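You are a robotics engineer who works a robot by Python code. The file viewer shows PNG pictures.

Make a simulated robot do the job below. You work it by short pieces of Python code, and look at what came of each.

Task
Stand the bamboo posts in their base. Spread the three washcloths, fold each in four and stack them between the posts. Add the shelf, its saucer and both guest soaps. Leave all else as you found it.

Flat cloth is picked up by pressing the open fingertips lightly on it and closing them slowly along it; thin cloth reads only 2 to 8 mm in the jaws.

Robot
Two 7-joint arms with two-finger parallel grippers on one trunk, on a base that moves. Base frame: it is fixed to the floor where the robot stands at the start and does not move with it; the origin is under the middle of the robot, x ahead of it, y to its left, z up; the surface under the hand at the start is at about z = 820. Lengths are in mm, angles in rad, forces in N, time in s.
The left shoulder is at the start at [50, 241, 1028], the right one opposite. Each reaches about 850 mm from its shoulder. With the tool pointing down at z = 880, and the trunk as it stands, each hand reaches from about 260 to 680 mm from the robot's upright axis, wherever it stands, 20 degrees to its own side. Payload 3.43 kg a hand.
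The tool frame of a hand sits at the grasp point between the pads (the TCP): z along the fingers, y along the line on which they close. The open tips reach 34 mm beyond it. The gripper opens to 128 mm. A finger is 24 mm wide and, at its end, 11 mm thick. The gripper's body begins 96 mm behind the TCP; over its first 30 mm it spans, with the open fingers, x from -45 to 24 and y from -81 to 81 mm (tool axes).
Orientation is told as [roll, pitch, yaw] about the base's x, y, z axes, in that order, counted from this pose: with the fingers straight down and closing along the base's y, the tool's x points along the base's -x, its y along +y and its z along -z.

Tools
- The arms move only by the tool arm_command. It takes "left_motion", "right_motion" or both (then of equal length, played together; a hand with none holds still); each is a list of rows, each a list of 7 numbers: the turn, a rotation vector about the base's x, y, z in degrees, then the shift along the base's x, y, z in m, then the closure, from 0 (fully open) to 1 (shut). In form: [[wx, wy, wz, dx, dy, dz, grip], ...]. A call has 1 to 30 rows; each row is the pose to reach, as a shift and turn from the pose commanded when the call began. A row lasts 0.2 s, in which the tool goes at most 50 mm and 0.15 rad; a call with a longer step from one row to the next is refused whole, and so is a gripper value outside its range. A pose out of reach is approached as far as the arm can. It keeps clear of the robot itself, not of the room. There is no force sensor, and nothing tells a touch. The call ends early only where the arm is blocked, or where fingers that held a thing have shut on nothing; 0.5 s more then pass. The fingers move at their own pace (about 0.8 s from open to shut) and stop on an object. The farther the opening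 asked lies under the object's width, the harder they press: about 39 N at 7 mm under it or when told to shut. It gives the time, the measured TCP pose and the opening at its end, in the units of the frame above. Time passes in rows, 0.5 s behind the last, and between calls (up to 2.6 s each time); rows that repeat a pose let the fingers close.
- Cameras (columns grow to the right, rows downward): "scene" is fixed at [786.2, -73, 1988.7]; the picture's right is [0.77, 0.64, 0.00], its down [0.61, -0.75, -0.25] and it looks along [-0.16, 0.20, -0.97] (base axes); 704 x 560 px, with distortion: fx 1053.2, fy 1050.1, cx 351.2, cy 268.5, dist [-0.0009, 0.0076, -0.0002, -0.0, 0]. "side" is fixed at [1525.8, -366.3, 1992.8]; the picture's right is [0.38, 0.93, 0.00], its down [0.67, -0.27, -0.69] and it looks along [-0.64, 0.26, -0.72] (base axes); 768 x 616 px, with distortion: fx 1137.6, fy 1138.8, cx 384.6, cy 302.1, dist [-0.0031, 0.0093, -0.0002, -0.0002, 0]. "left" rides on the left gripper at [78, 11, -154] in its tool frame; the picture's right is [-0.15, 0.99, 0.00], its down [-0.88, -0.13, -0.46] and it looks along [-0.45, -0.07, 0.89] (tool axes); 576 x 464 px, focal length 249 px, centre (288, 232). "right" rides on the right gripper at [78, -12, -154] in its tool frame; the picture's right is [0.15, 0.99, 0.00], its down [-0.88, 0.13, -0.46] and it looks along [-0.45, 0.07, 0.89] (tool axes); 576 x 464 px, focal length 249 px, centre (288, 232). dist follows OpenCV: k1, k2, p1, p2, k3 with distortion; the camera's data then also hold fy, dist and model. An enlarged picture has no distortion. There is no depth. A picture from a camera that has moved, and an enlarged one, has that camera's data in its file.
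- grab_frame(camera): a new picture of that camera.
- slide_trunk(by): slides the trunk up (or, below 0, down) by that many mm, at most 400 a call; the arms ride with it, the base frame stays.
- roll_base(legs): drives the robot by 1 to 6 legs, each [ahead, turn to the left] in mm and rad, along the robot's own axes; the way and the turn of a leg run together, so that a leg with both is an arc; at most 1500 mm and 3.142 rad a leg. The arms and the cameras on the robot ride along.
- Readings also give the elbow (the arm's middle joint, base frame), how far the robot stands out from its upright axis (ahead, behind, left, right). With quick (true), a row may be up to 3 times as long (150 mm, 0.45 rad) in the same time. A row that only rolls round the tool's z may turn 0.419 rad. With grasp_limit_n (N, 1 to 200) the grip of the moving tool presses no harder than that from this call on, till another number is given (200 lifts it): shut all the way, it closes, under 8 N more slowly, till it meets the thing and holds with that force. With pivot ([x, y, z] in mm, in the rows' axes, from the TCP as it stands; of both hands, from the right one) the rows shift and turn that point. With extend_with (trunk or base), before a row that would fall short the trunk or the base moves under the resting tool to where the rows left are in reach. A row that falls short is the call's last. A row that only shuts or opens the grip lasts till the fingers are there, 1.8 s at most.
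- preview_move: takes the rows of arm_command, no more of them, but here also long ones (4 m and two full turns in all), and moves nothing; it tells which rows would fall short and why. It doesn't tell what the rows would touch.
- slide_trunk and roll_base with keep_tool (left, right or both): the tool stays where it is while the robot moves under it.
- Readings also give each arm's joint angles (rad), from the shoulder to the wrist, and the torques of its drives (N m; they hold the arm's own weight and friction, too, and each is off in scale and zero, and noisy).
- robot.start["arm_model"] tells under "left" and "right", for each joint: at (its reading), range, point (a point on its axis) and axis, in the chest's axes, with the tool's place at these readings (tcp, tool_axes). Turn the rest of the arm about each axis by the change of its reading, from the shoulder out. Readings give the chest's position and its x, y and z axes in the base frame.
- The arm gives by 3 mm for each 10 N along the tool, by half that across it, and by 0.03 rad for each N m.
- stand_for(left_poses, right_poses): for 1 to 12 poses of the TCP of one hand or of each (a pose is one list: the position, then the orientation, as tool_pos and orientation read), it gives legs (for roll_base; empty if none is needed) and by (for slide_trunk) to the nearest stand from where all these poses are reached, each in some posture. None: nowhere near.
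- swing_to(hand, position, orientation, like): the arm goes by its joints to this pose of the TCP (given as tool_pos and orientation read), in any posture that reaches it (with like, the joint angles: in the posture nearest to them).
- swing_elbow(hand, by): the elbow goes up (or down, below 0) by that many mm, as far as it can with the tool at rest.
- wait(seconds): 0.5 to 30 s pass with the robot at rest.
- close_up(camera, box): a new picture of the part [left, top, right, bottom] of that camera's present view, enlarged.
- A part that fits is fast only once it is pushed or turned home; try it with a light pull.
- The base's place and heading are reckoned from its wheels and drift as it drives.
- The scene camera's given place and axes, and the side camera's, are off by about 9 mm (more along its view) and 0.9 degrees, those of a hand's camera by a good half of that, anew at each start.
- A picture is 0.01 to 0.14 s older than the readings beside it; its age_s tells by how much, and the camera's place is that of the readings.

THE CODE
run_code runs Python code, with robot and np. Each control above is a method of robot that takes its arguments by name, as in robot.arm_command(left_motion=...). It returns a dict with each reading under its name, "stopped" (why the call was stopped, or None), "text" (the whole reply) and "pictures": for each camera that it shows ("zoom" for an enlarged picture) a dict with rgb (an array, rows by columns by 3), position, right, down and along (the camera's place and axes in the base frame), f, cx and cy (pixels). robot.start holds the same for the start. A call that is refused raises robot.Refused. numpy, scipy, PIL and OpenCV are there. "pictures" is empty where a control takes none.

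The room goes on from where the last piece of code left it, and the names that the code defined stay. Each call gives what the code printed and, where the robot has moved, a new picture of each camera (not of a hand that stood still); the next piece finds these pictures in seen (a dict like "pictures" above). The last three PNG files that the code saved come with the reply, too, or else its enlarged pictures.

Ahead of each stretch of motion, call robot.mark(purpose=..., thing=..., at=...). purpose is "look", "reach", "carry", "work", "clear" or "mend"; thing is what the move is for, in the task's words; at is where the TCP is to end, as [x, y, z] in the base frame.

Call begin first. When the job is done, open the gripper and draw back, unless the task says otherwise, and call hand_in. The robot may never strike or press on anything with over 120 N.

Request:
begin()

```text
The code runs in /workdir/runs/start0.
t: 0.0
left_tool_pos: [387.7, 209.4, 978.4]
left_orientation: [0.0, 0.0, -0.002]
left_gripper_width: 128.0
left_joint angles: [2.238, 0.836, -1.775, 1.902, 2.084, -1.712, 1.056]
left_joint torques: [9.31, -2.74, 5.18, -2.26, -0.03, -0.12, 0.01]
left_elbow: [227.0, 458.0, 1163.1]
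right_tool_pos: [426.4, -110.9, 996.5]
right_orientation: [-0.002, 0.0, 0.0]
right_gripper_width: 128.0
right_joint angles: [2.161, 0.497, -1.695, 1.63, -1.045, 1.703, -2.007]
right_joint torques: [13.02, 0.24, 5.27, -3.11, 0.02, 0.04, -0.02]
right_elbow: [286.0, -372.0, 1183.0]
trunk travel left (down, up): [-199.0, 202.0]
robot x, y, heading: [3.3, -1.4, -0.004]
stands out: [470.0, 280.0, 520.0, 440.0]
chest position: [-0.0, -0.0, 1028.2]
chest axes: [[1.0, 0.0, 0.0], [0.0, 1.0, 0.0], [0.0, 0.0, 1.0]]
at 0 s; pictures: scene, right, left, side
```

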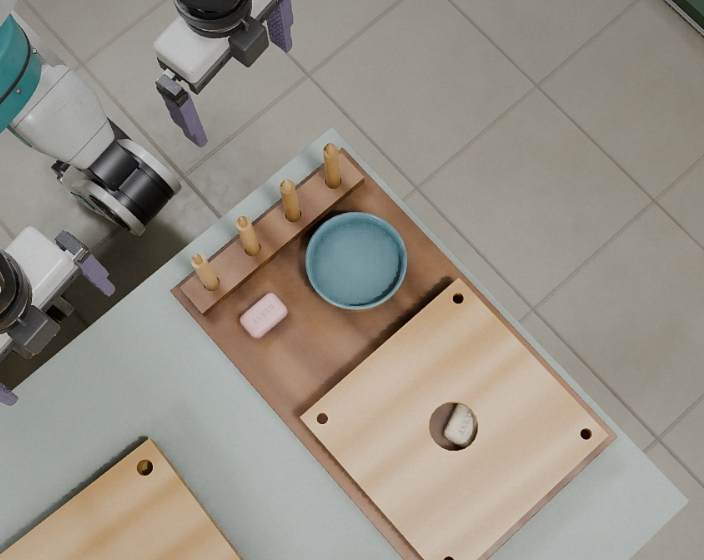

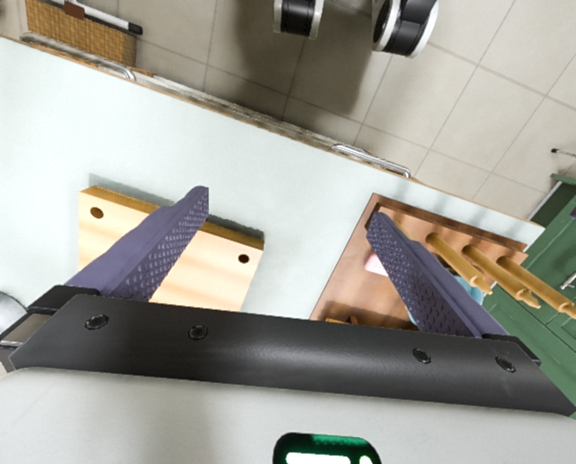

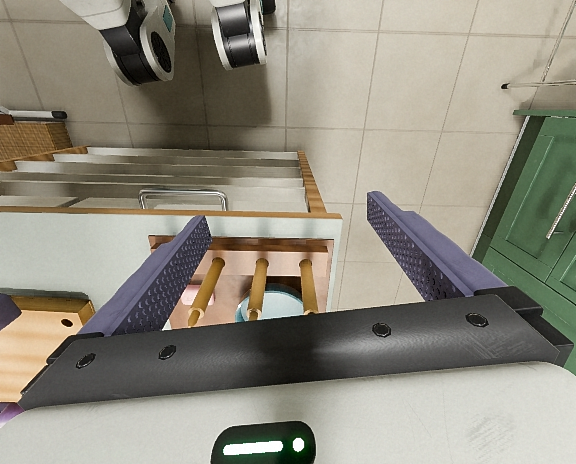

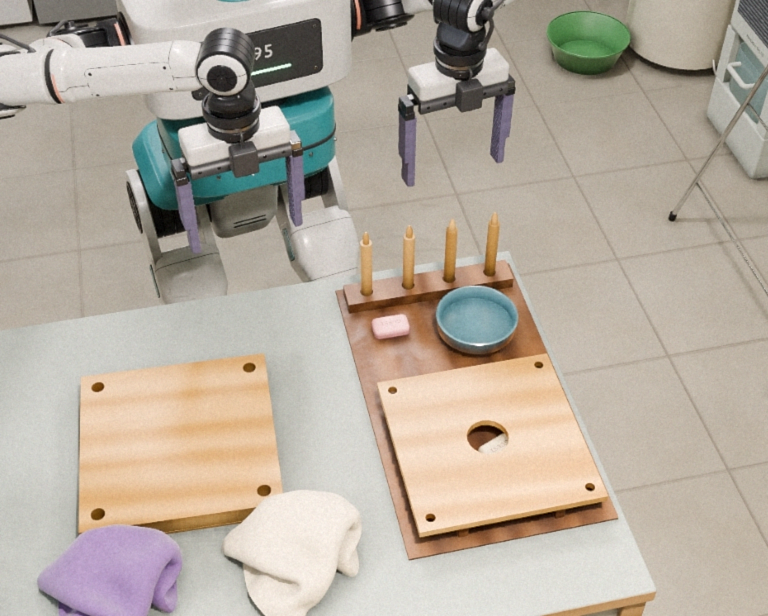

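```python
import json, numpy as np, cv2
from PIL import Image
S=robot.start
print(S.keys())
for k,v in S['pictures'].items():
    print(k,{a:(b if a!='rgb' else b.shape) for a,b in v.items()})
print(json.dumps(S['arm_model'],default=str)[:4000])
print(S['text'])
import os; print(os.listdir('.'))
```

```text
dict_keys(['stopped', 'text', 't', 'left_tool_pos', 'left_orientation', 'left_gripper_width', 'left_joint angles', 'left_joint torques', 'left_elbow', 'right_tool_pos', 'right_orientation', 'right_gripper_width', 'right_joint angles', 'right_joint torques', 'right_elbow', 'trunk travel left (down, up)', 'robot x, y, heading', 'stands out', 'chest position', 'chest axes', 'pictures', 'arm_model'])
scene {'position': array([ 786.2,  -73. , 1988.7]), 'right': array([0.7721, 0.6355, 0.    ]), 'down': array([ 0.6146, -0.7467, -0.2545]), 'along': array([-0.1617,  0.1965, -0.9671]), 'f': 1053.2, 'cx': 351.2, 'cy': 268.5, 'fy': 1050.1, 'dist': array([-0.0009,  0.0076, -0.0002, -0.    ,  0.    ]), 'model': 'radial', 'age_s': 0.023, 'rgb': (560, 704, 3)}
right {'position': array([ 348.4, -121.8, 1149.9]), 'right': array([-1.469e-01,  9.892e-01, -5.000e-04]), 'down': array([0.8806, 0.131 , 0.4554]), 'along': array([ 0.4505,  0.0664, -0.8903]), 'f': 248.9, 'cx': 288.0, 'cy': 232.0, 'age_s': 0.039, 'rgb': (464, 576, 3)}
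left {'position': array([ 309.7,  221.2, 1131.6]), 'right': array([0.1474, 0.989 , 0.0011]), 'down': array([ 0.8806, -0.1318,  0.4551]), 'along': array([ 0.4503, -0.066 , -0.8904]), 'f': 248.9, 'cx': 288.0, 'cy': 232.0, 'age_s': 0.028, 'rgb': (464, 576, 3)}
side {'position': array([1525.8, -366.3, 1992.8]), 'right': array([0.3764, 0.9264, 0.    ]), 'down': array([ 0.6714, -0.2728, -0.6891]), 'along': array([-0.6384,  0.2594, -0.7247]), 'f': 1137.6, 'cx': 384.6, 'cy': 302.1, 'fy': 1138.8, 'dist': array([-0.0031,  0.0093, -0.0002, -0.0002,  0.    ]), 'model': 'radial', 'age_s': 0.026, 'rgb': (616, 768, 3)}
{"left": {"at": [2.23804, 0.83601, -1.7743, 1.90206, 2.08462, -1.71234, 1.0554], "range": [[-1.15192, 2.96706], [-0.40143, 2.56563], [-2.56563, 2.56563], [0.03491, 2.51327], [-2.86234, 2.86234], [-2.00713, 2.00713], [-3.00197, 3.00197]], "point": [[50.0, 176.8, 0.0], [50.0, 241.2, 0.0], [99.0, 310.2, 38.6], [227.2, 458.0, 134.4], [288.4, 385.0, 157.6], [387.7, 209.2, 186.3], [387.7, 209.2, 131.3]], "axis": [[0.0, -1.0, 0.0], [-0.6188, 0.0, 0.7855], [-0.5266, -0.742, -0.4149], [0.4883, 0.1355, -0.8621], [-0.4868, 0.8622, -0.1403], [-0.8707, -0.4917, -0.0003], [0.0001, -0.0009, 1.0]], "slides": [false, false, false, false, false, false, false], "tcp": [387.7, 209.4, -49.7], "tool_axes": [[-1.0, 0.0013, 0.0001], [0.0013, 1.0, 0.0009], [-0.0001, 0.0009, -1.0]]}, "right": {"at": [2.16107, 0.49759, -1.69506, 1.62944, -1.04545, 1.70379, -2.00765], "range": [[-1.15192, 2.96706], [-0.40143, 2.56563], [-2.56563, 2.56563], [0.03491, 2.51327], [-2.86234, 2.86234], [-2.00713, 2.00713], [-3.00197, 3.00197]], "point": [[50.0, -176.7, 0.0], [50.0, -241.1, 0.0], [117.9, -285.5, 45.5], [285.6, -371.7, 154.8], [340.9, -293.9, 177.4], [426.4, -110.6, 204.3], [426.4, -110.7, 149.3]], "axis":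 [[0.0, -1.0, 0.0], [0.5566, 0.0, -0.8308], [0.7301, -0.4773, 0.4891], [-0.5031, 0.109, 0.8573], [0.4189, 0.8984, 0.1316], [-0.9063, 0.4226, -0.0006], [0.0001, -0.0011, -1.0]], "slides": [false, false, false, false, false, false, false], "tcp": [426.4, -110.9, -31.7], "tool_axes": [[-1.0, -0.0004, -0.0001], [-0.0004, 1.0, -0.0011], [0.0001, -0.0011, -1.0]]}}
t: 0.0
left_tool_pos: [387.7, 209.4, 978.4]
left_orientation: [0.0, 0.0, -0.002]
left_gripper_width: 128.0
left_joint angles: [2.238, 0.836, -1.775, 1.902, 2.084, -1.712, 1.056]
left_joint torques: [9.31, -2.74, 5.18, -2.26, -0.03, -0.12, 0.01]
left_elbow: [227.0, 458.0, 1163.1]
right_tool_pos: [426.4, -110.9, 996.5]
right_orientation: [-0.002, 0.0, 0.0]
right_gripper_width: 128.0
right_joint angles: [2.161, 0.497, -1.695, 1.63, -1.045, 1.703, -2.007]
right_joint torques: [13.02, 0.24, 5.27, -3.11, 0.02, 0.04, -0.02]
right_elbow: [286.0, -372.0, 1183.0]
trunk travel left (down, up): [-199.0, 202.0]
robot x, y, heading: [3.3, -1.4, -0.004]
stands out: [470.0, 280.0, 520.0, 440.0]
chest position: [-0.0, -0.0, 1028.2]
chest axes: [[1.0, 0.0, 0.0], [0.0, 1.0, 0.0], [0.0, 0.0, 1.0]]
['now.json', '.link', '.new', '.mark', '.shown', 'printed.txt', 'pics']
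at 0 s; pictures: none, as the robot has not moved
```

```python
def save(p,name,scale=1):
    a=p['rgb'] if isinstance(p,dict) else p
    im=Image.fromarray(np.asarray(a).astype(np.uint8))
    if scale!=1: im=im.resize((int(im.width*scale),int(im.height*scale)),Image.LANCZOS)
    im.save(name)
def zoom(cam,box,name=None):
    r=robot.close_up(camera=cam,box=list(box)); p=r['pictures']['zoom']
    if name: save(p,name)
    return p
P0=S['pictures']
z1=zoom('side',[330,195,560,379],'z1.png'); print({a:(b if a!='rgb' else b.shape) for a,b in z1.items()})
z2=zoom('side',[0,330,380,616],'z2.png')
z3=zoom('side',[360,330,660,570],'z3.png')
print(os.listdir('pics'))
```

```text
{'position': array([1525.8, -366.3, 1992.8]), 'right': array([0.3764, 0.9264, 0.    ]), 'down': array([ 0.6714, -0.2728, -0.6891]), 'along': array([-0.6384,  0.2594, -0.7247]), 'f': 3798.6, 'cx': 182.1, 'cy': 357.4, 'age_s': 0.026, 'rgb': (614, 768, 3)}
['001_scene.png', '001_right.png', '004_zoom.png', '000_scene.png', '003_zoom.json', '000_left.json', '001_right.json', '000_left.png', '002_zoom.json', '000_scene.json', '001_side.png', '001_side.json', '000_right.png', '001_left.png', '001_left.json', '004_zoom.json', '000_side.json', '003_zoom.png', '002_zoom.png', '001_scene.json', '000_right.json', '000_side.png']
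at 0 s; pictures: z1.png, z2.png, z3.png
```

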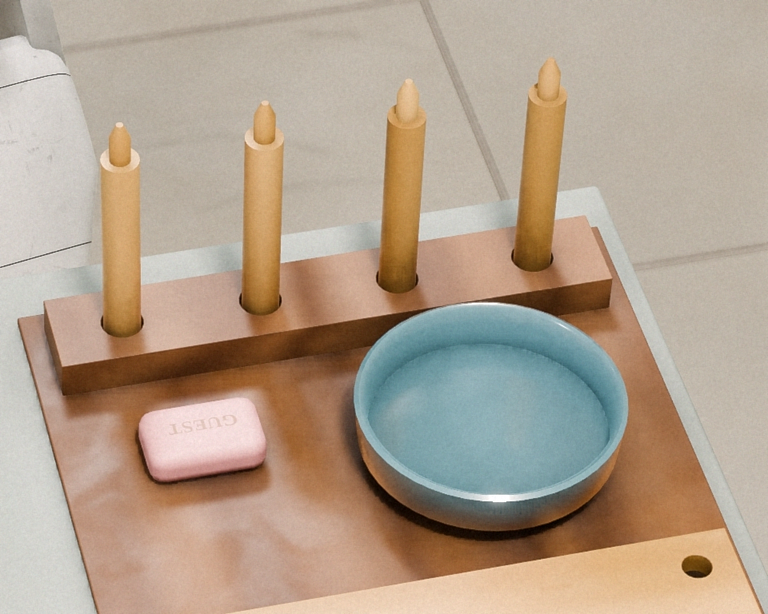

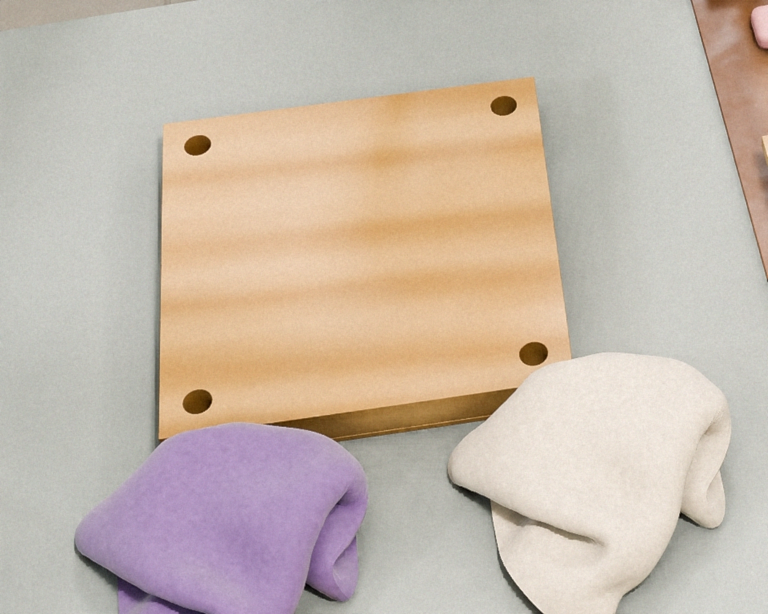

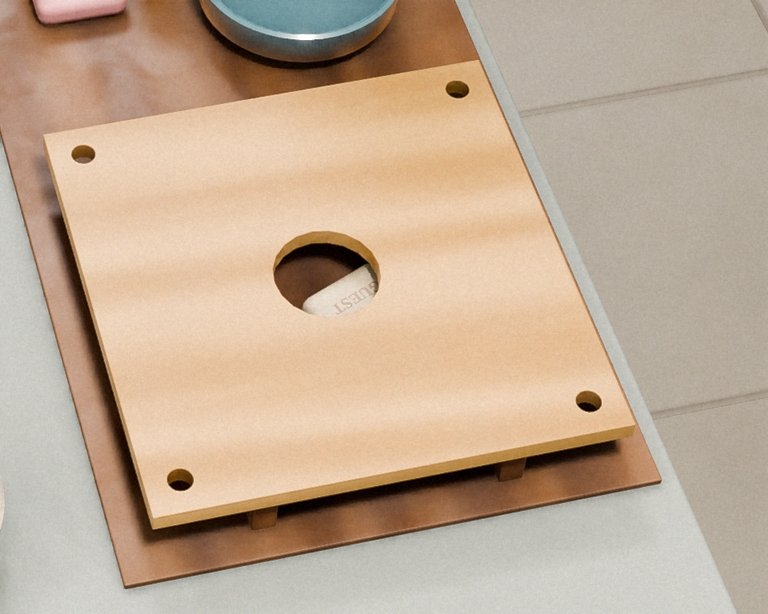

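```python
s1=zoom('scene',[160,120,420,340],'z1.png')
s2=zoom('scene',[280,260,660,560],'z2.png')
save(P0['right'],'z3.png',2)
```

```text
at 0 s; pictures: z1.png, z2.png, z3.png
```

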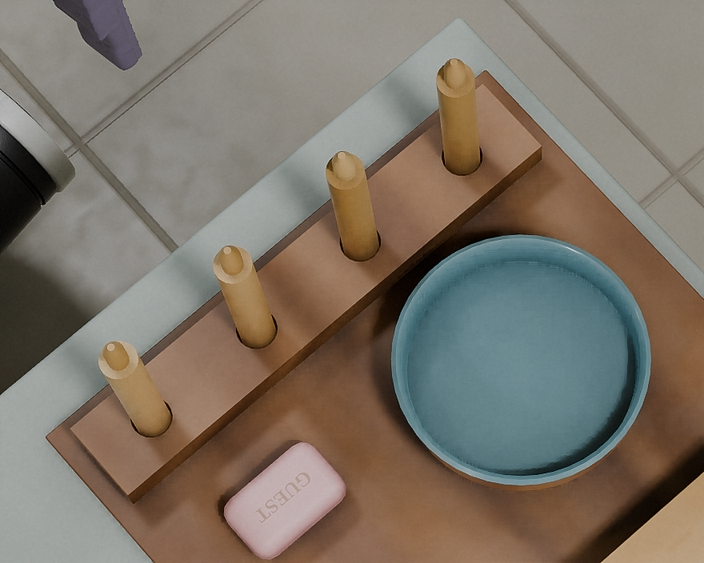

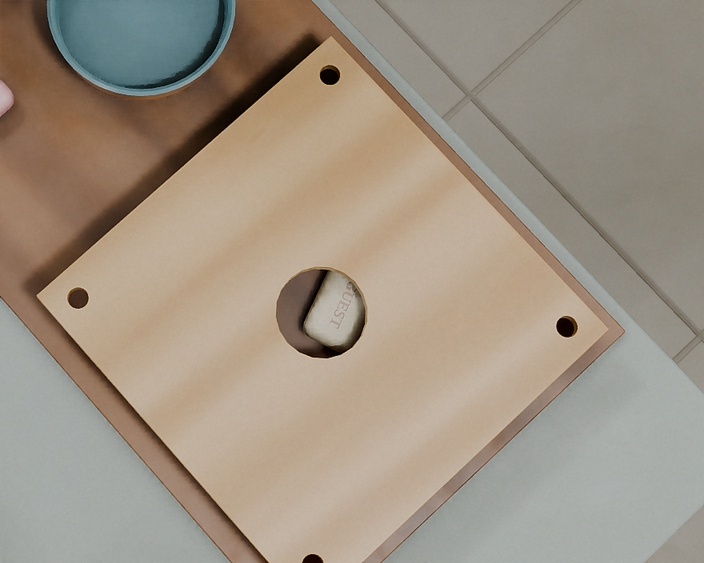

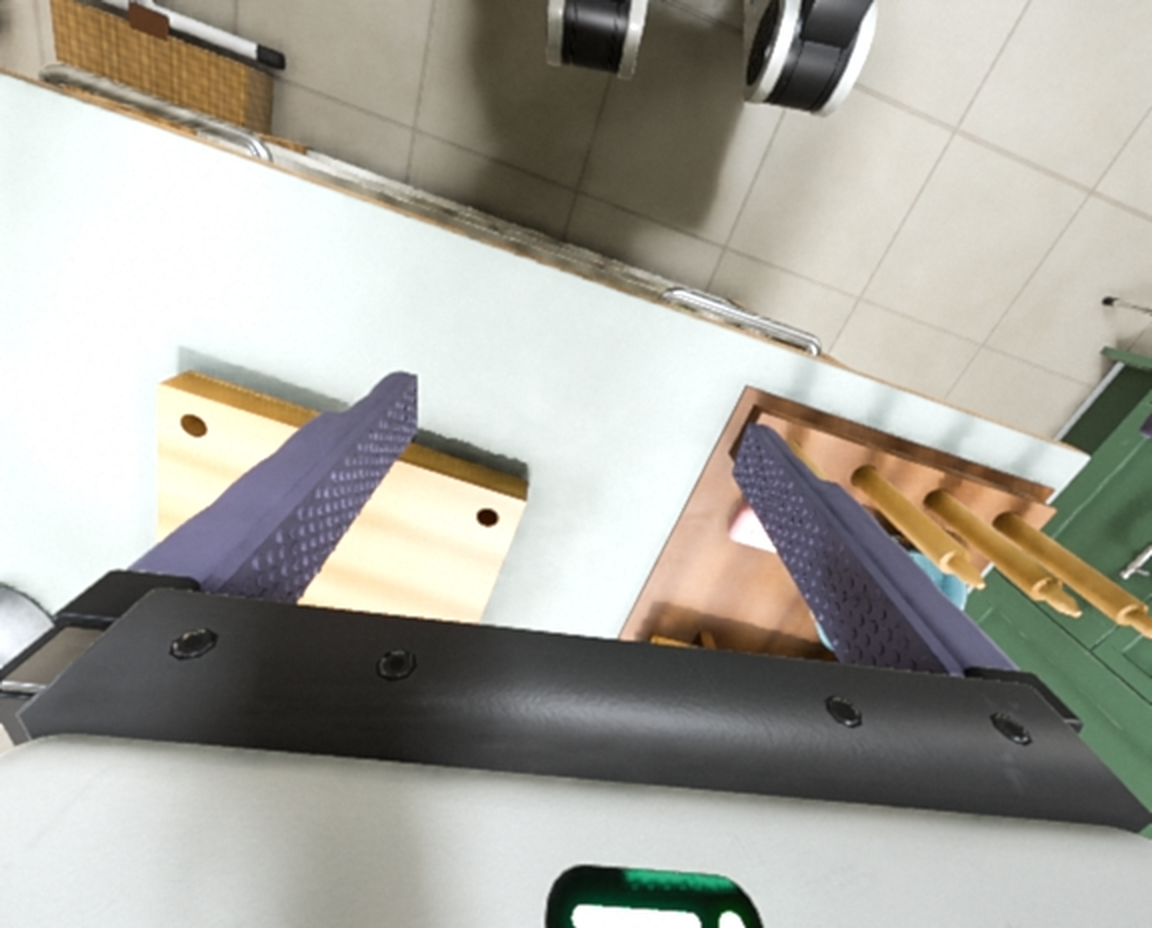

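```python
def ray(p,u,v):
    fy=p.get('fy',p['f'])
    x=(u-p['cx'])/p['f']; y=(v-p['cy'])/fy
    if 'dist' in p and p['dist'] is not None:
        K=np.array([[p['f'],0,p['cx']],[0,fy,p['cy']],[0,0,1.]])
        x,y=cv2.undistortPoints(np.array([[[u,v]]],float),K,np.array(p['dist'],float))[0,0]
    d=np.array(p['along'])+x*np.array(p['right'])+y*np.array(p['down'])
    return np.array(p['position'],float), d/np.linalg.norm(d)
def hit(p,u,v,z):
    o,d=ray(p,u,v); return o+d*(z-o[2])/d[2]
def proj(p,X):
    X=np.asarray(X,float); q=X-np.array(p['position'])
    z=q@np.array(p['along'])
    return np.stack([p['cx']+p['f']*(q@np.array(p['right']))/z, p['cy']+p.get('fy',p['f'])*(q@np.array(p['down']))/z],-1)
def tri(*obs):
    A=np.zeros((3,3));b=np.zeros(3);R=[]
    for p,u,v in obs:
        o,d=ray(p,u,v);M=np.eye(3)-np.outer(d,d);A+=M;b+=M@o;R.append((o,M))
    X=np.linalg.solve(A,b)
    return X,[round(float(np.linalg.norm(M@(X-o))),1) for o,M in R]
np.set_printoptions(precision=1,suppress=True,linewidth=150)
sc,sd=P0['scene'],P0['side']
for n,a,b in [('tip1',(111,347),(119,125)),('tip2',(228,250),(264.5,102)),('tip3',(342,155),(409,80)),('tip4',(454,61),(550,59)),
              ('hole1',(152,418),(123,323)),('hole2',(257,330),(261,301)),('hole3',(360,242),(397.5,279)),('hole4',(462,157),(532,258)),
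              ('traycorner',(47,437),(18,319)),('tablecorner',(459,17),(597,186)),('rackc1',(70,428),(43,300)),('rackc2',(130,495),(62,366)),('rackc3',(542,148),(611,278)),('soap',(286,497),(203,428)),('saucer',(521,359),(491,401))]:
    print(n,tri((s1,*a),(z1,*b)))
for n,a,b in [('sh1',(78,298),(83,154)),('sh2',(330,75),(457,89)),('sh3',(567,326),(588,401)),('shc',(322,312),(326,274)),('shcor1',(37,296),(43,134)),('shcor2',(331,37),(479,60)),('shcor3',(609,329),(635,425)),('trayc',(625,332),(661,481))]:
    print(n,tri((s2,*a),(z3,*b)))
print('basehole',tri((sc,144.5,467.5),(z2,503,105)))
print('basecorner',tri((sc,150,438),(z2,534,77)))
```

```text
tip1 (array([477.2,  40.7, 946.4]), [7.7, 7.7])
tip2 (array([486.8, 100.8, 946.9]), [8.2, 8.2])
tip3 (array([496.2, 161.1, 946.7]), [8.4, 8.4])
tip4 (array([505.1, 221.4, 945.8]), [9.0, 9.0])
hole1 (array([479.7,  40.5, 834. ]), [8.1, 8.1])
hole2 (array([489. , 100.4, 833.6]), [8.4, 8.4])
hole3 (array([497.7, 160.8, 832.6]), [8.7, 8.7])
hole4 (array([507.2, 220.8, 832.2]), [9.1, 9.1])
traycorner (array([444.1,   5.7, 815.7]), [8.3, 8.3])
tablecorner (array([456.3, 279.5, 809. ]), [9.1, 9.1])
rackc1 (array([454.7,  13.8, 834.3]), [8.3, 8.3])
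rackc2 (array([495.5,   7.5, 835.9]), [8.8, 8.8])
rackc3 (array([533.1, 246.1, 834.7]), [9.5, 9.5])
soap (array([548.5,  50. , 834. ]), [9.2, 9.2])
saucer (array([590.9, 160.7, 848.9]), [9.3, 9.3])
sh1 (array([675.5,   0. , 855.9]), [9.2, 9.2])
sh2 (array([706.4, 196. , 855. ]), [10.3, 10.3])
sh3 (array([902.3, 163.7, 858.7]), [11.5, 11.5])
shc (array([789.1,  81.9, 856.7]), [10.5, 10.5])
shcor1 (array([656.6, -14.1, 856.6]), [9.1, 9.1])
shcor2 (array([692.6, 215.4, 854.5]), [9.8, 9.8])
shcor3 (array([921.9, 177.7, 858.4]), [11.6, 11.6])
trayc (array([934.7, 190.5, 822.3]), [11.8, 11.8])
basehole (array([ 561.8, -159. ,  846.4]), [8.0, 8.0])
basecorner (array([ 544.8, -132.3,  844.6]), [8.2, 8.2])
at 0 s; pictures: none, as the robot has not moved
```

```python
f1=zoom('side',[160,120,330,270],'z1.png')
f2=zoom('side',[380,60,550,200],'z2.png')
f3=zoom('scene',[140,0,320,160],'z3.png')
print(hit(P0['right'],5,300,830), hit(P0['right'],25,312,830))
for uv in [(0,38),(200,112),(400,180),(545,227)]: print('edge r',hit(P0['right'],*uv,818))
for uv in [(0,212),(200,216),(341,218)]: print('edge l',hit(P0['left'],*uv,818))
for uv in [(0,331),(509,252),(654,594),(330,616)]: print('edge side',hit(sd,*uv,815))
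for uv in [(297,38),(410,55)]: print('wheel r',hit(P0['right'],*uv,60))
for uv in [(150,85),(240,68)]: print('wheel l',hit(P0['left'],*uv,60))
for uv in [(40,582),(180,545),(110,527),(225,547),(360,520),(300,492),(290,612),(355,572)]: print('cloth',hit(sd,*uv,830))
for uv in [(98,386),(249,367),(264,490),(98,513)]: print('bh',hit(sd,*uv,846))
```

```text
[ 707.1 -549.2  830. ] [ 730.9 -524.9  830. ]
edge r [ 330.8 -436.5  818. ]
edge r [ 371.7 -225.4  818. ]
edge r [415.9  41.2 818. ]
edge r [452.1 278.4 818. ]
edge l [ 380.3 -184.1  818. ]
edge l [426.1  82.4 818. ]
edge l [457.7 273.3 818. ]
edge side [ 337.8 -462.7  815. ]
edge side [462.7 265.9 815. ]
edge side [1033.2  168.   815. ]
edge side [ 918.9 -186.4  815. ]
wheel r [ 137.3 -121.7   60. ]
wheel r [126.1 289.3  60. ]
wheel l [ 169.7 -274.5   60. ]
wheel l [167.2  68.3  60. ]
cloth [ 762.  -481.2  830. ]
cloth [ 775.  -320.2  830. ]
cloth [ 719.9 -390.8  830. ]
cloth [ 797.4 -272.1  830. ]
cloth [ 822.6 -112.2  830. ]
cloth [ 758.  -165.5  830. ]
cloth [ 905.2 -228.5  830. ]
cloth [ 885.5 -142.9  830. ]
bh [ 514.7 -357.6  846. ]
bh [ 557.6 -166.   846. ]
bh [ 749.6 -207.4  846. ]
bh [ 706.6 -399.3  846. ]
at 0 s; pictures: z1.png, z2.png, z3.png
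```

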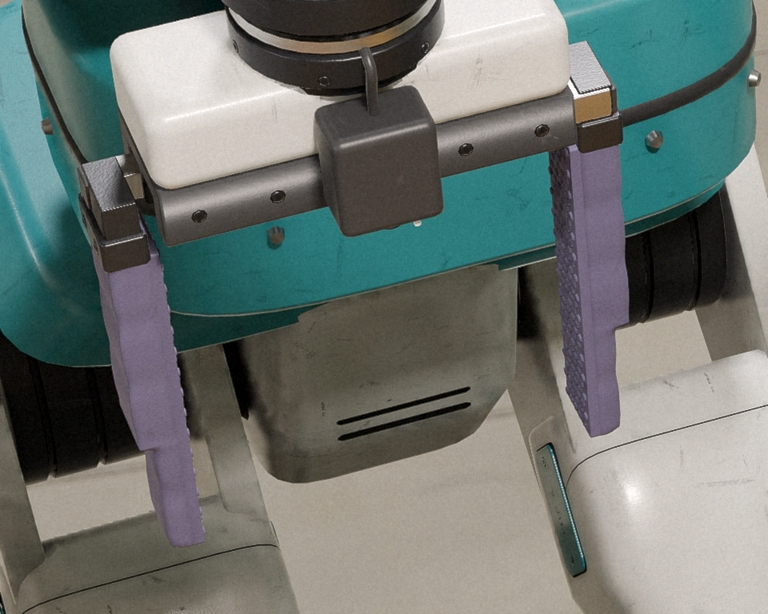

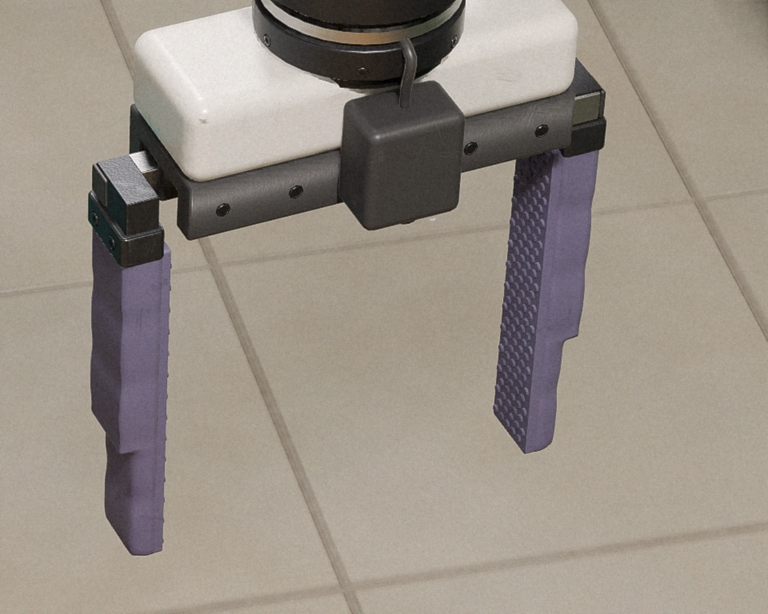

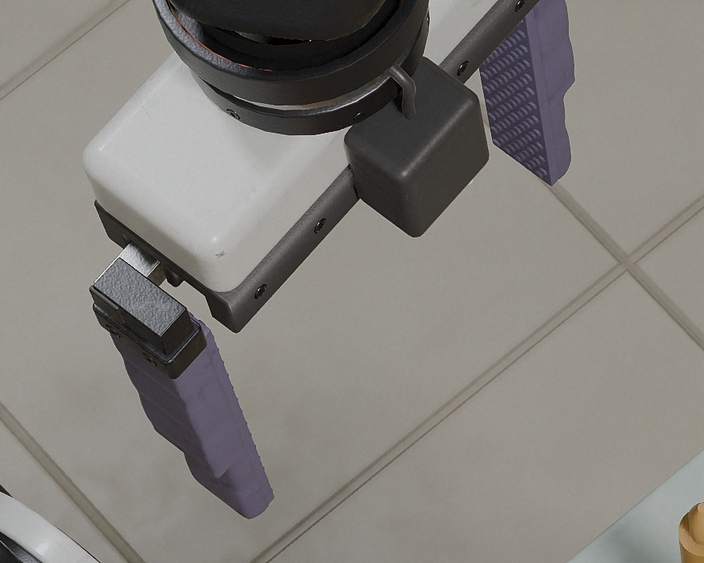

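```python
l1=zoom('left',[140,170,400,350],'z1.png')
r1=zoom('right',[350,170,576,340],'z2.png')
r2=zoom('right',[60,160,290,330],'z3.png')
```

```text
at 0 s; pictures: z1.png, z2.png, z3.png
```

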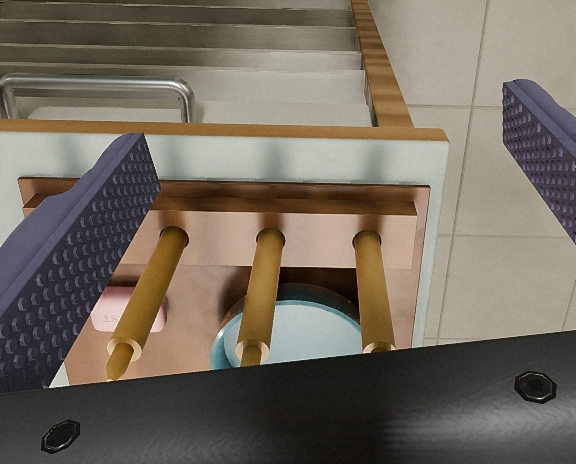

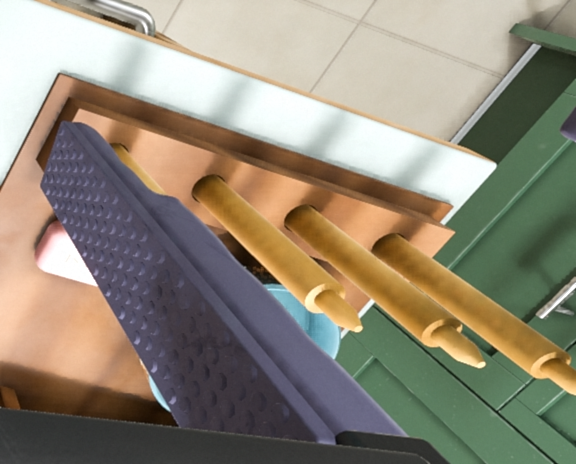

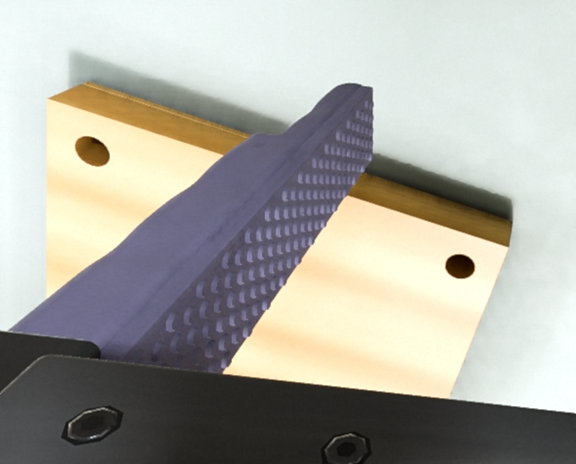

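```python
from scipy.spatial.transform import Rotation as Rot
from scipy.optimize import least_squares
R0=np.diag([-1.,1,-1])
def Rof(o): return Rot.from_euler('xyz',o).as_matrix()@R0
def toolpt(st,hand,q): return np.array(st[hand+'_tool_pos'])+Rof(st[hand+'_orientation'])@np.array(q,float)
CORR={c:np.zeros(6) for c in ['scene','side','left','right']}
def cor(p,cam,c=None):
    c=CORR[cam] if c is None else c
    R=np.stack([p['right'],p['down'],p['along']],1).astype(float)
    U,_,Vt=np.linalg.svd(R);R=U@Vt
    R2=R@Rot.from_rotvec(c[3:]).as_matrix()
    q=dict(p);q['position']=np.array(p['position'])+R@c[:3];q['right'],q['down'],q['along']=R2.T
    return q
OBS=[]  # (cam,pic,name,u,v,sigma_px)
KNOWN={} # name->(xyz,sigma)
def ob(cam,p,sig,**kw):
    q={k:v for k,v in p.items() if k!='rgb'}
    for n,(u,v) in kw.items(): OBS.append((cam,q,n,u,v,sig))
ob('scene',s1,1.0,tip1=(111,347),tip2=(228,250),tip3=(342,155),tip4=(454,61),rh1=(152,418),rh2=(257,330),rh3=(360,242),rh4=(462,157),tray1=(47,437),tab1=(459,17),rc1=(70,428),rc2=(130,495),rc3=(542,148),tray2=(487,70))
ob('side',z1,1.0,tip1=(119,125),tip2=(264.5,102),tip3=(409,80),tip4=(550,59),rh1=(123,323),rh2=(261,301),rh3=(397.5,279),rh4=(532,258),tray1=(18,319),tab1=(597,186),rc1=(43,300),rc2=(62,366),rc3=(611,278),rc4=(585,216),tray2=(597,227))
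ob('scene',s2,1.0,sh1=(78,298),sh2=(330,75),sh3=(567,326),sc1=(37,296),sc2=(331,37),sc3=(609,329),tray3=(625,332))
ob('side',z3,1.0,sh1=(83,154),sh2=(457,89),sh3=(588,401),sc1=(43,134),sc2=(479,60),sc3=(635,425),tray3=(661,481))
ob('scene',sc,0.7,b1=(144.5,467.5),bc1=(150,438),tab2=(688,502))
ob('side',sd,0.7,tab2=(654,594))
ob('side',z2,1.0,b1=(503,105),bc1=(534,77),b2=(197,145),bc2=(164,124))
ob('right',r2,1.0,b1=(460,266),bc1=(508,247),b2=(92.5,151),bc2=(48,98),Rmb=(372,88),Rmf=(372,160))
ob('right',r1,1.2,tray1=(59,73),tab1=(496,165),rc1=(77,109),rc4=(455,231),tip2=(358,328),tip3=(482,365),Rpb=(60,123),Rpf=(40,185))
ob('left',l1,1.2,tray1=(18,178),tab1=(448,141),tray2=(430,186),rc4=(416,216),rc3=(412,268),rh2=(174,239),rh3=(270.5,240.5),rh4=(367,242),Lmb=(143,134),Lmf=(160,188),Lpb=(503,83),Lpf=(502,142))
ob('left',P0['left'],0.7,b1=(67,322.5))
ob('side',f1,2,Rmf=(203,543),Rpf=(591,436),Rpb=(566,398))
ob('side',f2,2,Lmf=(162,550),Lpf=(527,453),Lpb=(494,411))
ob('scene',f3,2,Lmf=(273,499),Lpf=(552,185),Lpb=(492,143))
for h,H in [('left','L'),('right','R')]:
    for s,y in [('m',-64),('p',64)]:
        for t,x in [('f',-12),('b',12)]:
            KNOWN[H+s+t]=(toolpt(S,h,[x,y,34]),1.0)
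PTS={}
EXTRA=[]
def BA(verbose=True):
    cams=['scene','side','left','right']
    names=sorted({o[2] for o in OBS if sum(1 for k in OBS if k[2]==o[2])>1 or o[2] in KNOWN})
    x0=[CORR[c] for c in cams]
    for n in names:
        if n in PTS: x0.append(PTS[n])
        elif n in KNOWN: x0.append(KNOWN[n][0])
        else: x0.append(tri(*[(cor(o[1],o[0]),o[3],o[4]) for o in OBS if o[2]==n])[0])
    x0=np.concatenate(x0); idx={n:24+3*i for i,n in enumerate(names)}
    use=[o for o in OBS if o[2] in idx]
    def res(x,det=False):
        r=[];cache={}
        for cam,p,n,u,v,s in use:
            k=id(p)
            if k not in cache: cache[k]=cor(p,cam,x[6*cams.index(cam):][:6])
            r.append((proj(cache[k],x[idx[n]:idx[n]+3])-[u,v])/s)
        if det: return r
        for i,c in enumerate(cams):
            sg=np.array([5,5,8,.009,.009,.009]) if i<2 else np.array([3,3,3,.0055,.0055,.0055])
            r.append(x[6*i:6*i+6]/sg)
        for n in names:
            if n in KNOWN: r.append((x[idx[n]:idx[n]+3]-KNOWN[n][0])/KNOWN[n][1])
        P={n:x[idx[n]:idx[n]+3] for n in names}
        for f in EXTRA: r.append(np.atleast_1d(f(P)))
        return np.concatenate(r)
    sol=least_squares(res,x0,x_scale='jac',loss='soft_l1',f_scale=2)
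    x=sol.x
    for i,c in enumerate(cams): CORR[c]=x[6*i:6*i+6].copy()
    for n in names: PTS[n]=x[idx[n]:idx[n]+3].copy()
    if verbose:
        for c in cams: print(c,CORR[c][:3],np.degrees(CORR[c][3:]).round(2).tolist())
        d=res(x,True); print('rms',np.sqrt(np.mean(np.square(d))))
        for o,r in zip(use,d):
            if np.linalg.norm(r)>2: print('  big',o[0],o[2],r*o[5])
BA()
for n in PTS: print(n,PTS[n], (PTS[n]-KNOWN[n][0]) if n in KNOWN else '')
```

```text
scene [-2.2  2.6 10.4] [0.02, -0.51, 0.83]
side [ 3.2 -2.1  3.7] [0.21, 0.12, 0.06]
left [ 0.9 -2.3  1.4] [0.26, 0.05, 0.05]
right [-3.9 -1.8  3.5] [-0.38, 0.32, -0.0]
rms 0.42819817515047465
Lmb [376.1 145.  944.8] [ 0.5 -0.5  0.4]
Lmf [399.3 144.2 943.9] [-0.2 -1.2 -0.5]
Lpb [376.2 274.  944.5] [0.4 0.6 0.1]
Lpf [399.5 274.2 944. ] [-0.4  0.8 -0.4]
Rmb [ 414.3 -175.8  962.8] [-0.1 -0.8  0.2]
Rmf [ 438.3 -175.8  962.8] [-0.1 -0.8  0.2]
Rpb [415.3 -46.1 962.5] [0.9 0.9 0.2]
Rpf [437.6 -45.7 963. ] [-0.8  1.2  0.6]
b1 [ 552.9 -157.5  849. ] 
b2 [ 510.3 -349.4  848.3] 
bc1 [ 536.8 -131.2  848.2] 
bc2 [ 484.2 -365.6  847.9] 
rc1 [450.4  14.  841.5] 
rc2 [490.3   7.7 842.2] 
rc3 [530.3 243.6 841.8] 
rc4 [491.  250.5 841.5] 
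rh1 [475.3  40.4 841. ] 
rh2 [485.6  99.5 841.5] 
rh3 [495.4 158.8 841.5] 
rh4 [505.5 218.  841.3] 
sc1 [649.4 -14.5 860.5] 
sc2 [688.1 212.2 860. ] 
sc3 [914.6 174.2 859.8] 
sh1 [668.4  -0.6 859.6] 
sh2 [701.4 193.  860. ] 
sh3 [894.9 160.4 860.3] 
tab1 [455.5 276.1 818.5] 
tab2 [1027.2  178.   814.2] 
tip1 [474.3  40.6 953.9] 
tip2 [484.7  99.9 954.7] 
tip3 [495.  159.1 955.2] 
tip4 [504.4 218.6 954.3] 
tray1 [438.9   6.4 821.8] 
tray2 [482.9 262.4 822.7] 
tray3 [927.1 186.7 823.6]
at 0 s; pictures: none, as the robot has not moved
```

```python
c1=zoom('side',[210,476,385,616],'z1.png')
c2=zoom('side',[25,476,200,616],'z2.png')
Lc,Rc,Sc,Dc=cor(P0['left'],'left'),cor(P0['right'],'right'),cor(sc,'scene'),cor(sd,'side')
print(tri((Lc,240,35),(Rc,405,28),(Sc,128,187)))
print(tri((Lc,137,45),(Rc,297,15)))
w=zoom('scene',[0,0,300,240],'z3.png')
```

```text
(array([144.2, 129.7, 386.7]), [4.3, 5.2, 7.0])
(array([ 136.8, -128.7,  358.8]), [19.2, 19.2])
at 0 s; pictures: z1.png, z2.png, z3.png
```

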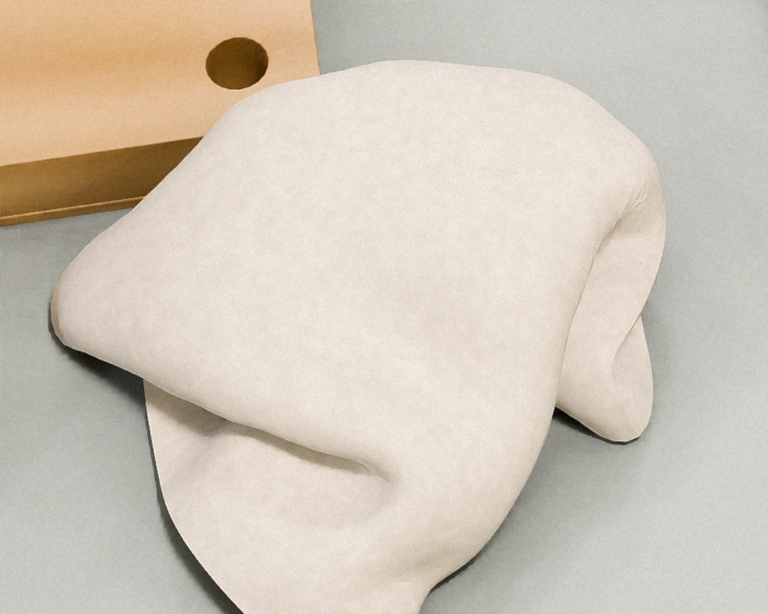

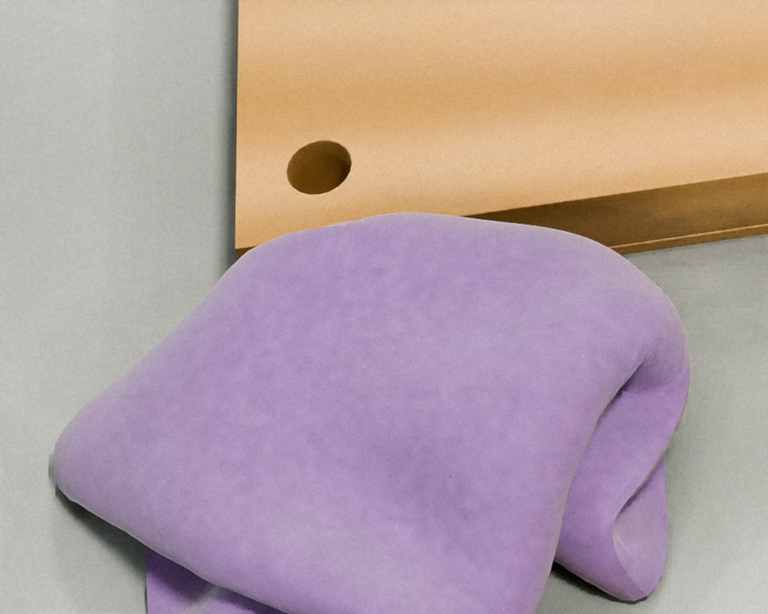

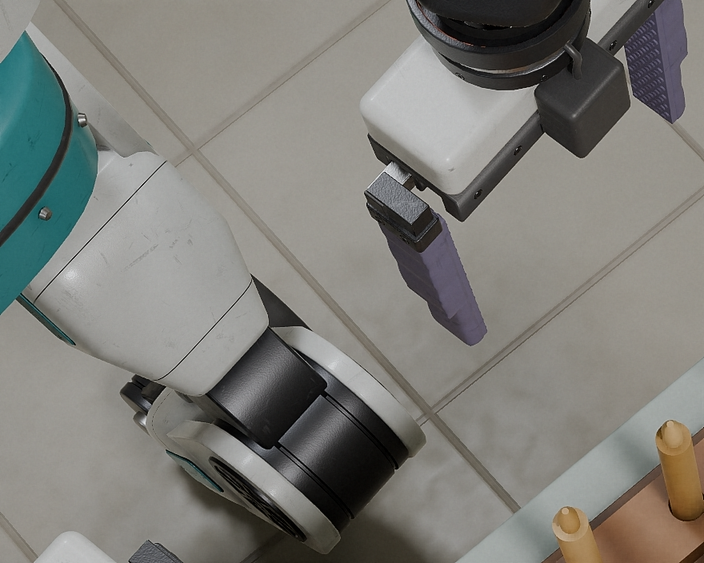

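```python
TH=np.radians(-9.74); Ux=np.array([np.cos(TH),np.sin(TH),0]); Vx=np.array([-np.sin(TH),np.cos(TH),0])
def T(X): X=np.asarray(X,float); return np.stack([X@Ux,X@Vx,X[...,2]],-1)
def W(u,v,z): return u*Ux+v*Vx+np.array([0,0,z])
h=tri((Lc,222,192),(Rc,408,168)); print('handle',T(h[0]),h[1])
h=tri((Lc,142,191),(Rc,335,146)); print('handle',T(h[0]),h[1])
for z in (0,80,150): print('cab bottom',T(hit(Lc,300,151,z)))
for uv in [(0,38),(200,114),(545,227)]: print('edge r',T(hit(Rc,*uv,819)))
print('basket',T(hit(Rc,137,35,0)),T(hit(Rc,137,35,300)),T(hit(Rc,25,10,300)),T(hit(Lc,65,125,300)))
print(tri((Rc,140,29),(Lc,66,114)))
for n in ['b1','b2','bc1','bc2','tip1','tip4','sh1','sh2','sh3','tray1','tray3','tab1','tab2']: print(n,T(PTS[n]))
q1=zoom('right',[0,0,200,160],'z1.png')
q2=zoom('left',[0,60,340,260],'z2.png')
print(robot.stand_for(right_poses=[[745,-200,945,0,0,0],[702,-392,945,0,0,0],[474,40,930,0,0,0],[504,218,930,0,0,0]]))
```

```text
handle [396.3 162.5 721.5] [2.4, 2.4]
handle [399.6  29.  723. ] [0.4, 0.4]
cab bottom [439.6 330.1   0. ]
cab bottom [427.3 326.   80. ]
cab bottom [416.6 322.3 150. ]
edge r [ 402.7 -369.1  819. ]
edge r [ 408.9 -158.7  819. ]
edge r [399.9 347.  819. ]
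basket [ 329. -655.    0.] [ 338.5 -500.5  300. ] [ 376.4 -779.6  300. ] [ 332.4 -408.   300. ]
(array([ 195.4, -699.4,  -25.1]), [5.0, 5.0])
b1 [571.5 -61.7 849. ]
b2 [ 562.  -258.   848.3]
bc1 [551.3 -38.5 848.2]
bc2 [ 539.  -278.4  847.9]
tip1 [460.6 120.3 953.9]
tip4 [460.1 300.8 954.3]
sh1 [658.8 112.5 859.6]
sh2 [658.6 308.9 860. ]
sh3 [854.9 309.5 860.3]
tray1 [431.5  80.6 821.8]
tray3 [882.2 340.9 823.6]
tab1 [402.2 349.2 818.5]
tab2 [982.3 349.2 814.2]
{'stopped': None, 'text': 'legs: [[0.0, 0.464], [167.7, 0.0], [0.0, -0.202]]\nby: 100.0', 'legs': [[0.0, 0.464], [167.7, 0.0], [0.0, -0.202]], 'by': 100.0, 'pictures': {}}
at 0 s; pictures: scene, side, z1.png, z2.png
```

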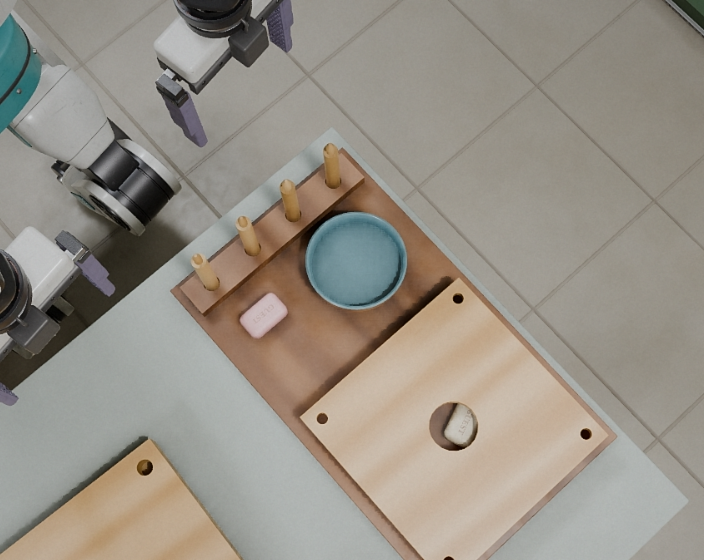

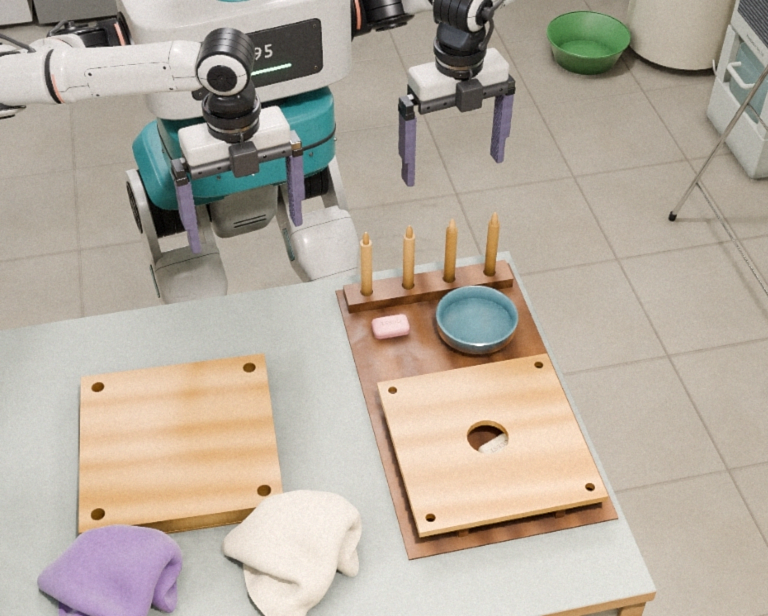

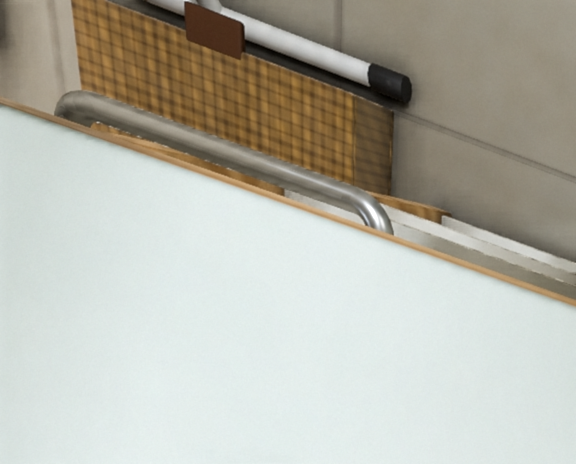

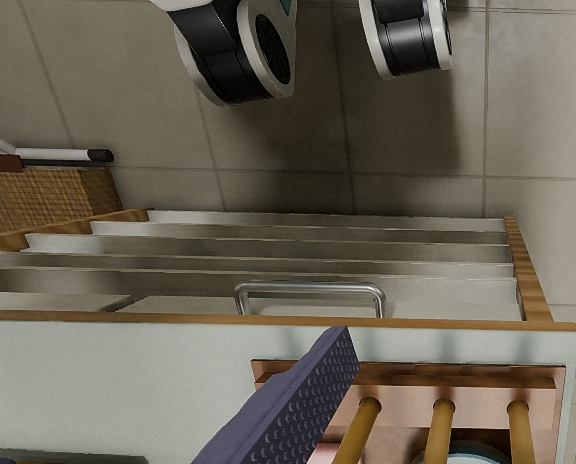

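```python
for uv in [(20,45),(90,30),(548,60),(590,75),(672,217),(640,50)]: print('floor',uv,T(hit(Dc,*uv,0)))
for uv in [(0,0),(0,100),(100,0),(576,0),(505,87)]: print('Lfloor',uv,T(hit(Lc,*uv,0)))
for uv in [(0,0),(100,0),(200,0)]: print('Rfloor',uv,T(hit(Rc,*uv,0)))
w=zoom('side',[0,0,240,130],'z1.png')
o=[0,0,float(TH)]
LP=[list(W(460,120,930))+o,list(W(460,301,930))+o,list(W(763,-71,960))+o,list(W(562,-258,960))+o,list(W(700,211,890))+o]
RP=[list(W(450,-650,853))+o,list(W(750,-650,853))+o,list(W(753,-267,960))+o]
r=robot.stand_for(left_poses=[[float(a) for a in p] for p in LP],right_poses=[[float(a) for a in p] for p in RP]); print(r)
```

```text
floor (20, 45) [-1616.3  -547.1     0. ]
floor (90, 30) [-1654.2  -332.4     0. ]
floor (548, 60) [-1188.   1022.3     0. ]
floor (590, 75) [-1086.3  1120.8     0. ]
floor (672, 217) [-437.9 1115.4    0. ]
floor (640, 50) [-1178.1  1315.7     0. ]
Lfloor (0, 0) [ -39.  -726.1    0. ]
Lfloor (0, 100) [ 269.1 -878.1    0. ]
Lfloor (100, 0) [ -46.7 -381.8    0. ]
Lfloor (576, 0) [ -83.6 1263.9    0. ]
Lfloor (505, 87) [ 180.2 1126.1    0. ]
Rfloor (0, 0) [  378.2 -1111.5     0. ]
Rfloor (100, 0) [ 268.5 -782.     0. ]
Rfloor (200, 0) [ 158.5 -451.6    0. ]
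{'stopped': None, 'text': 'legs: None\nby: None', 'legs': None, 'by': None, 'pictures': {}}
at 0 s; pictures: scene, side, z1.png
```

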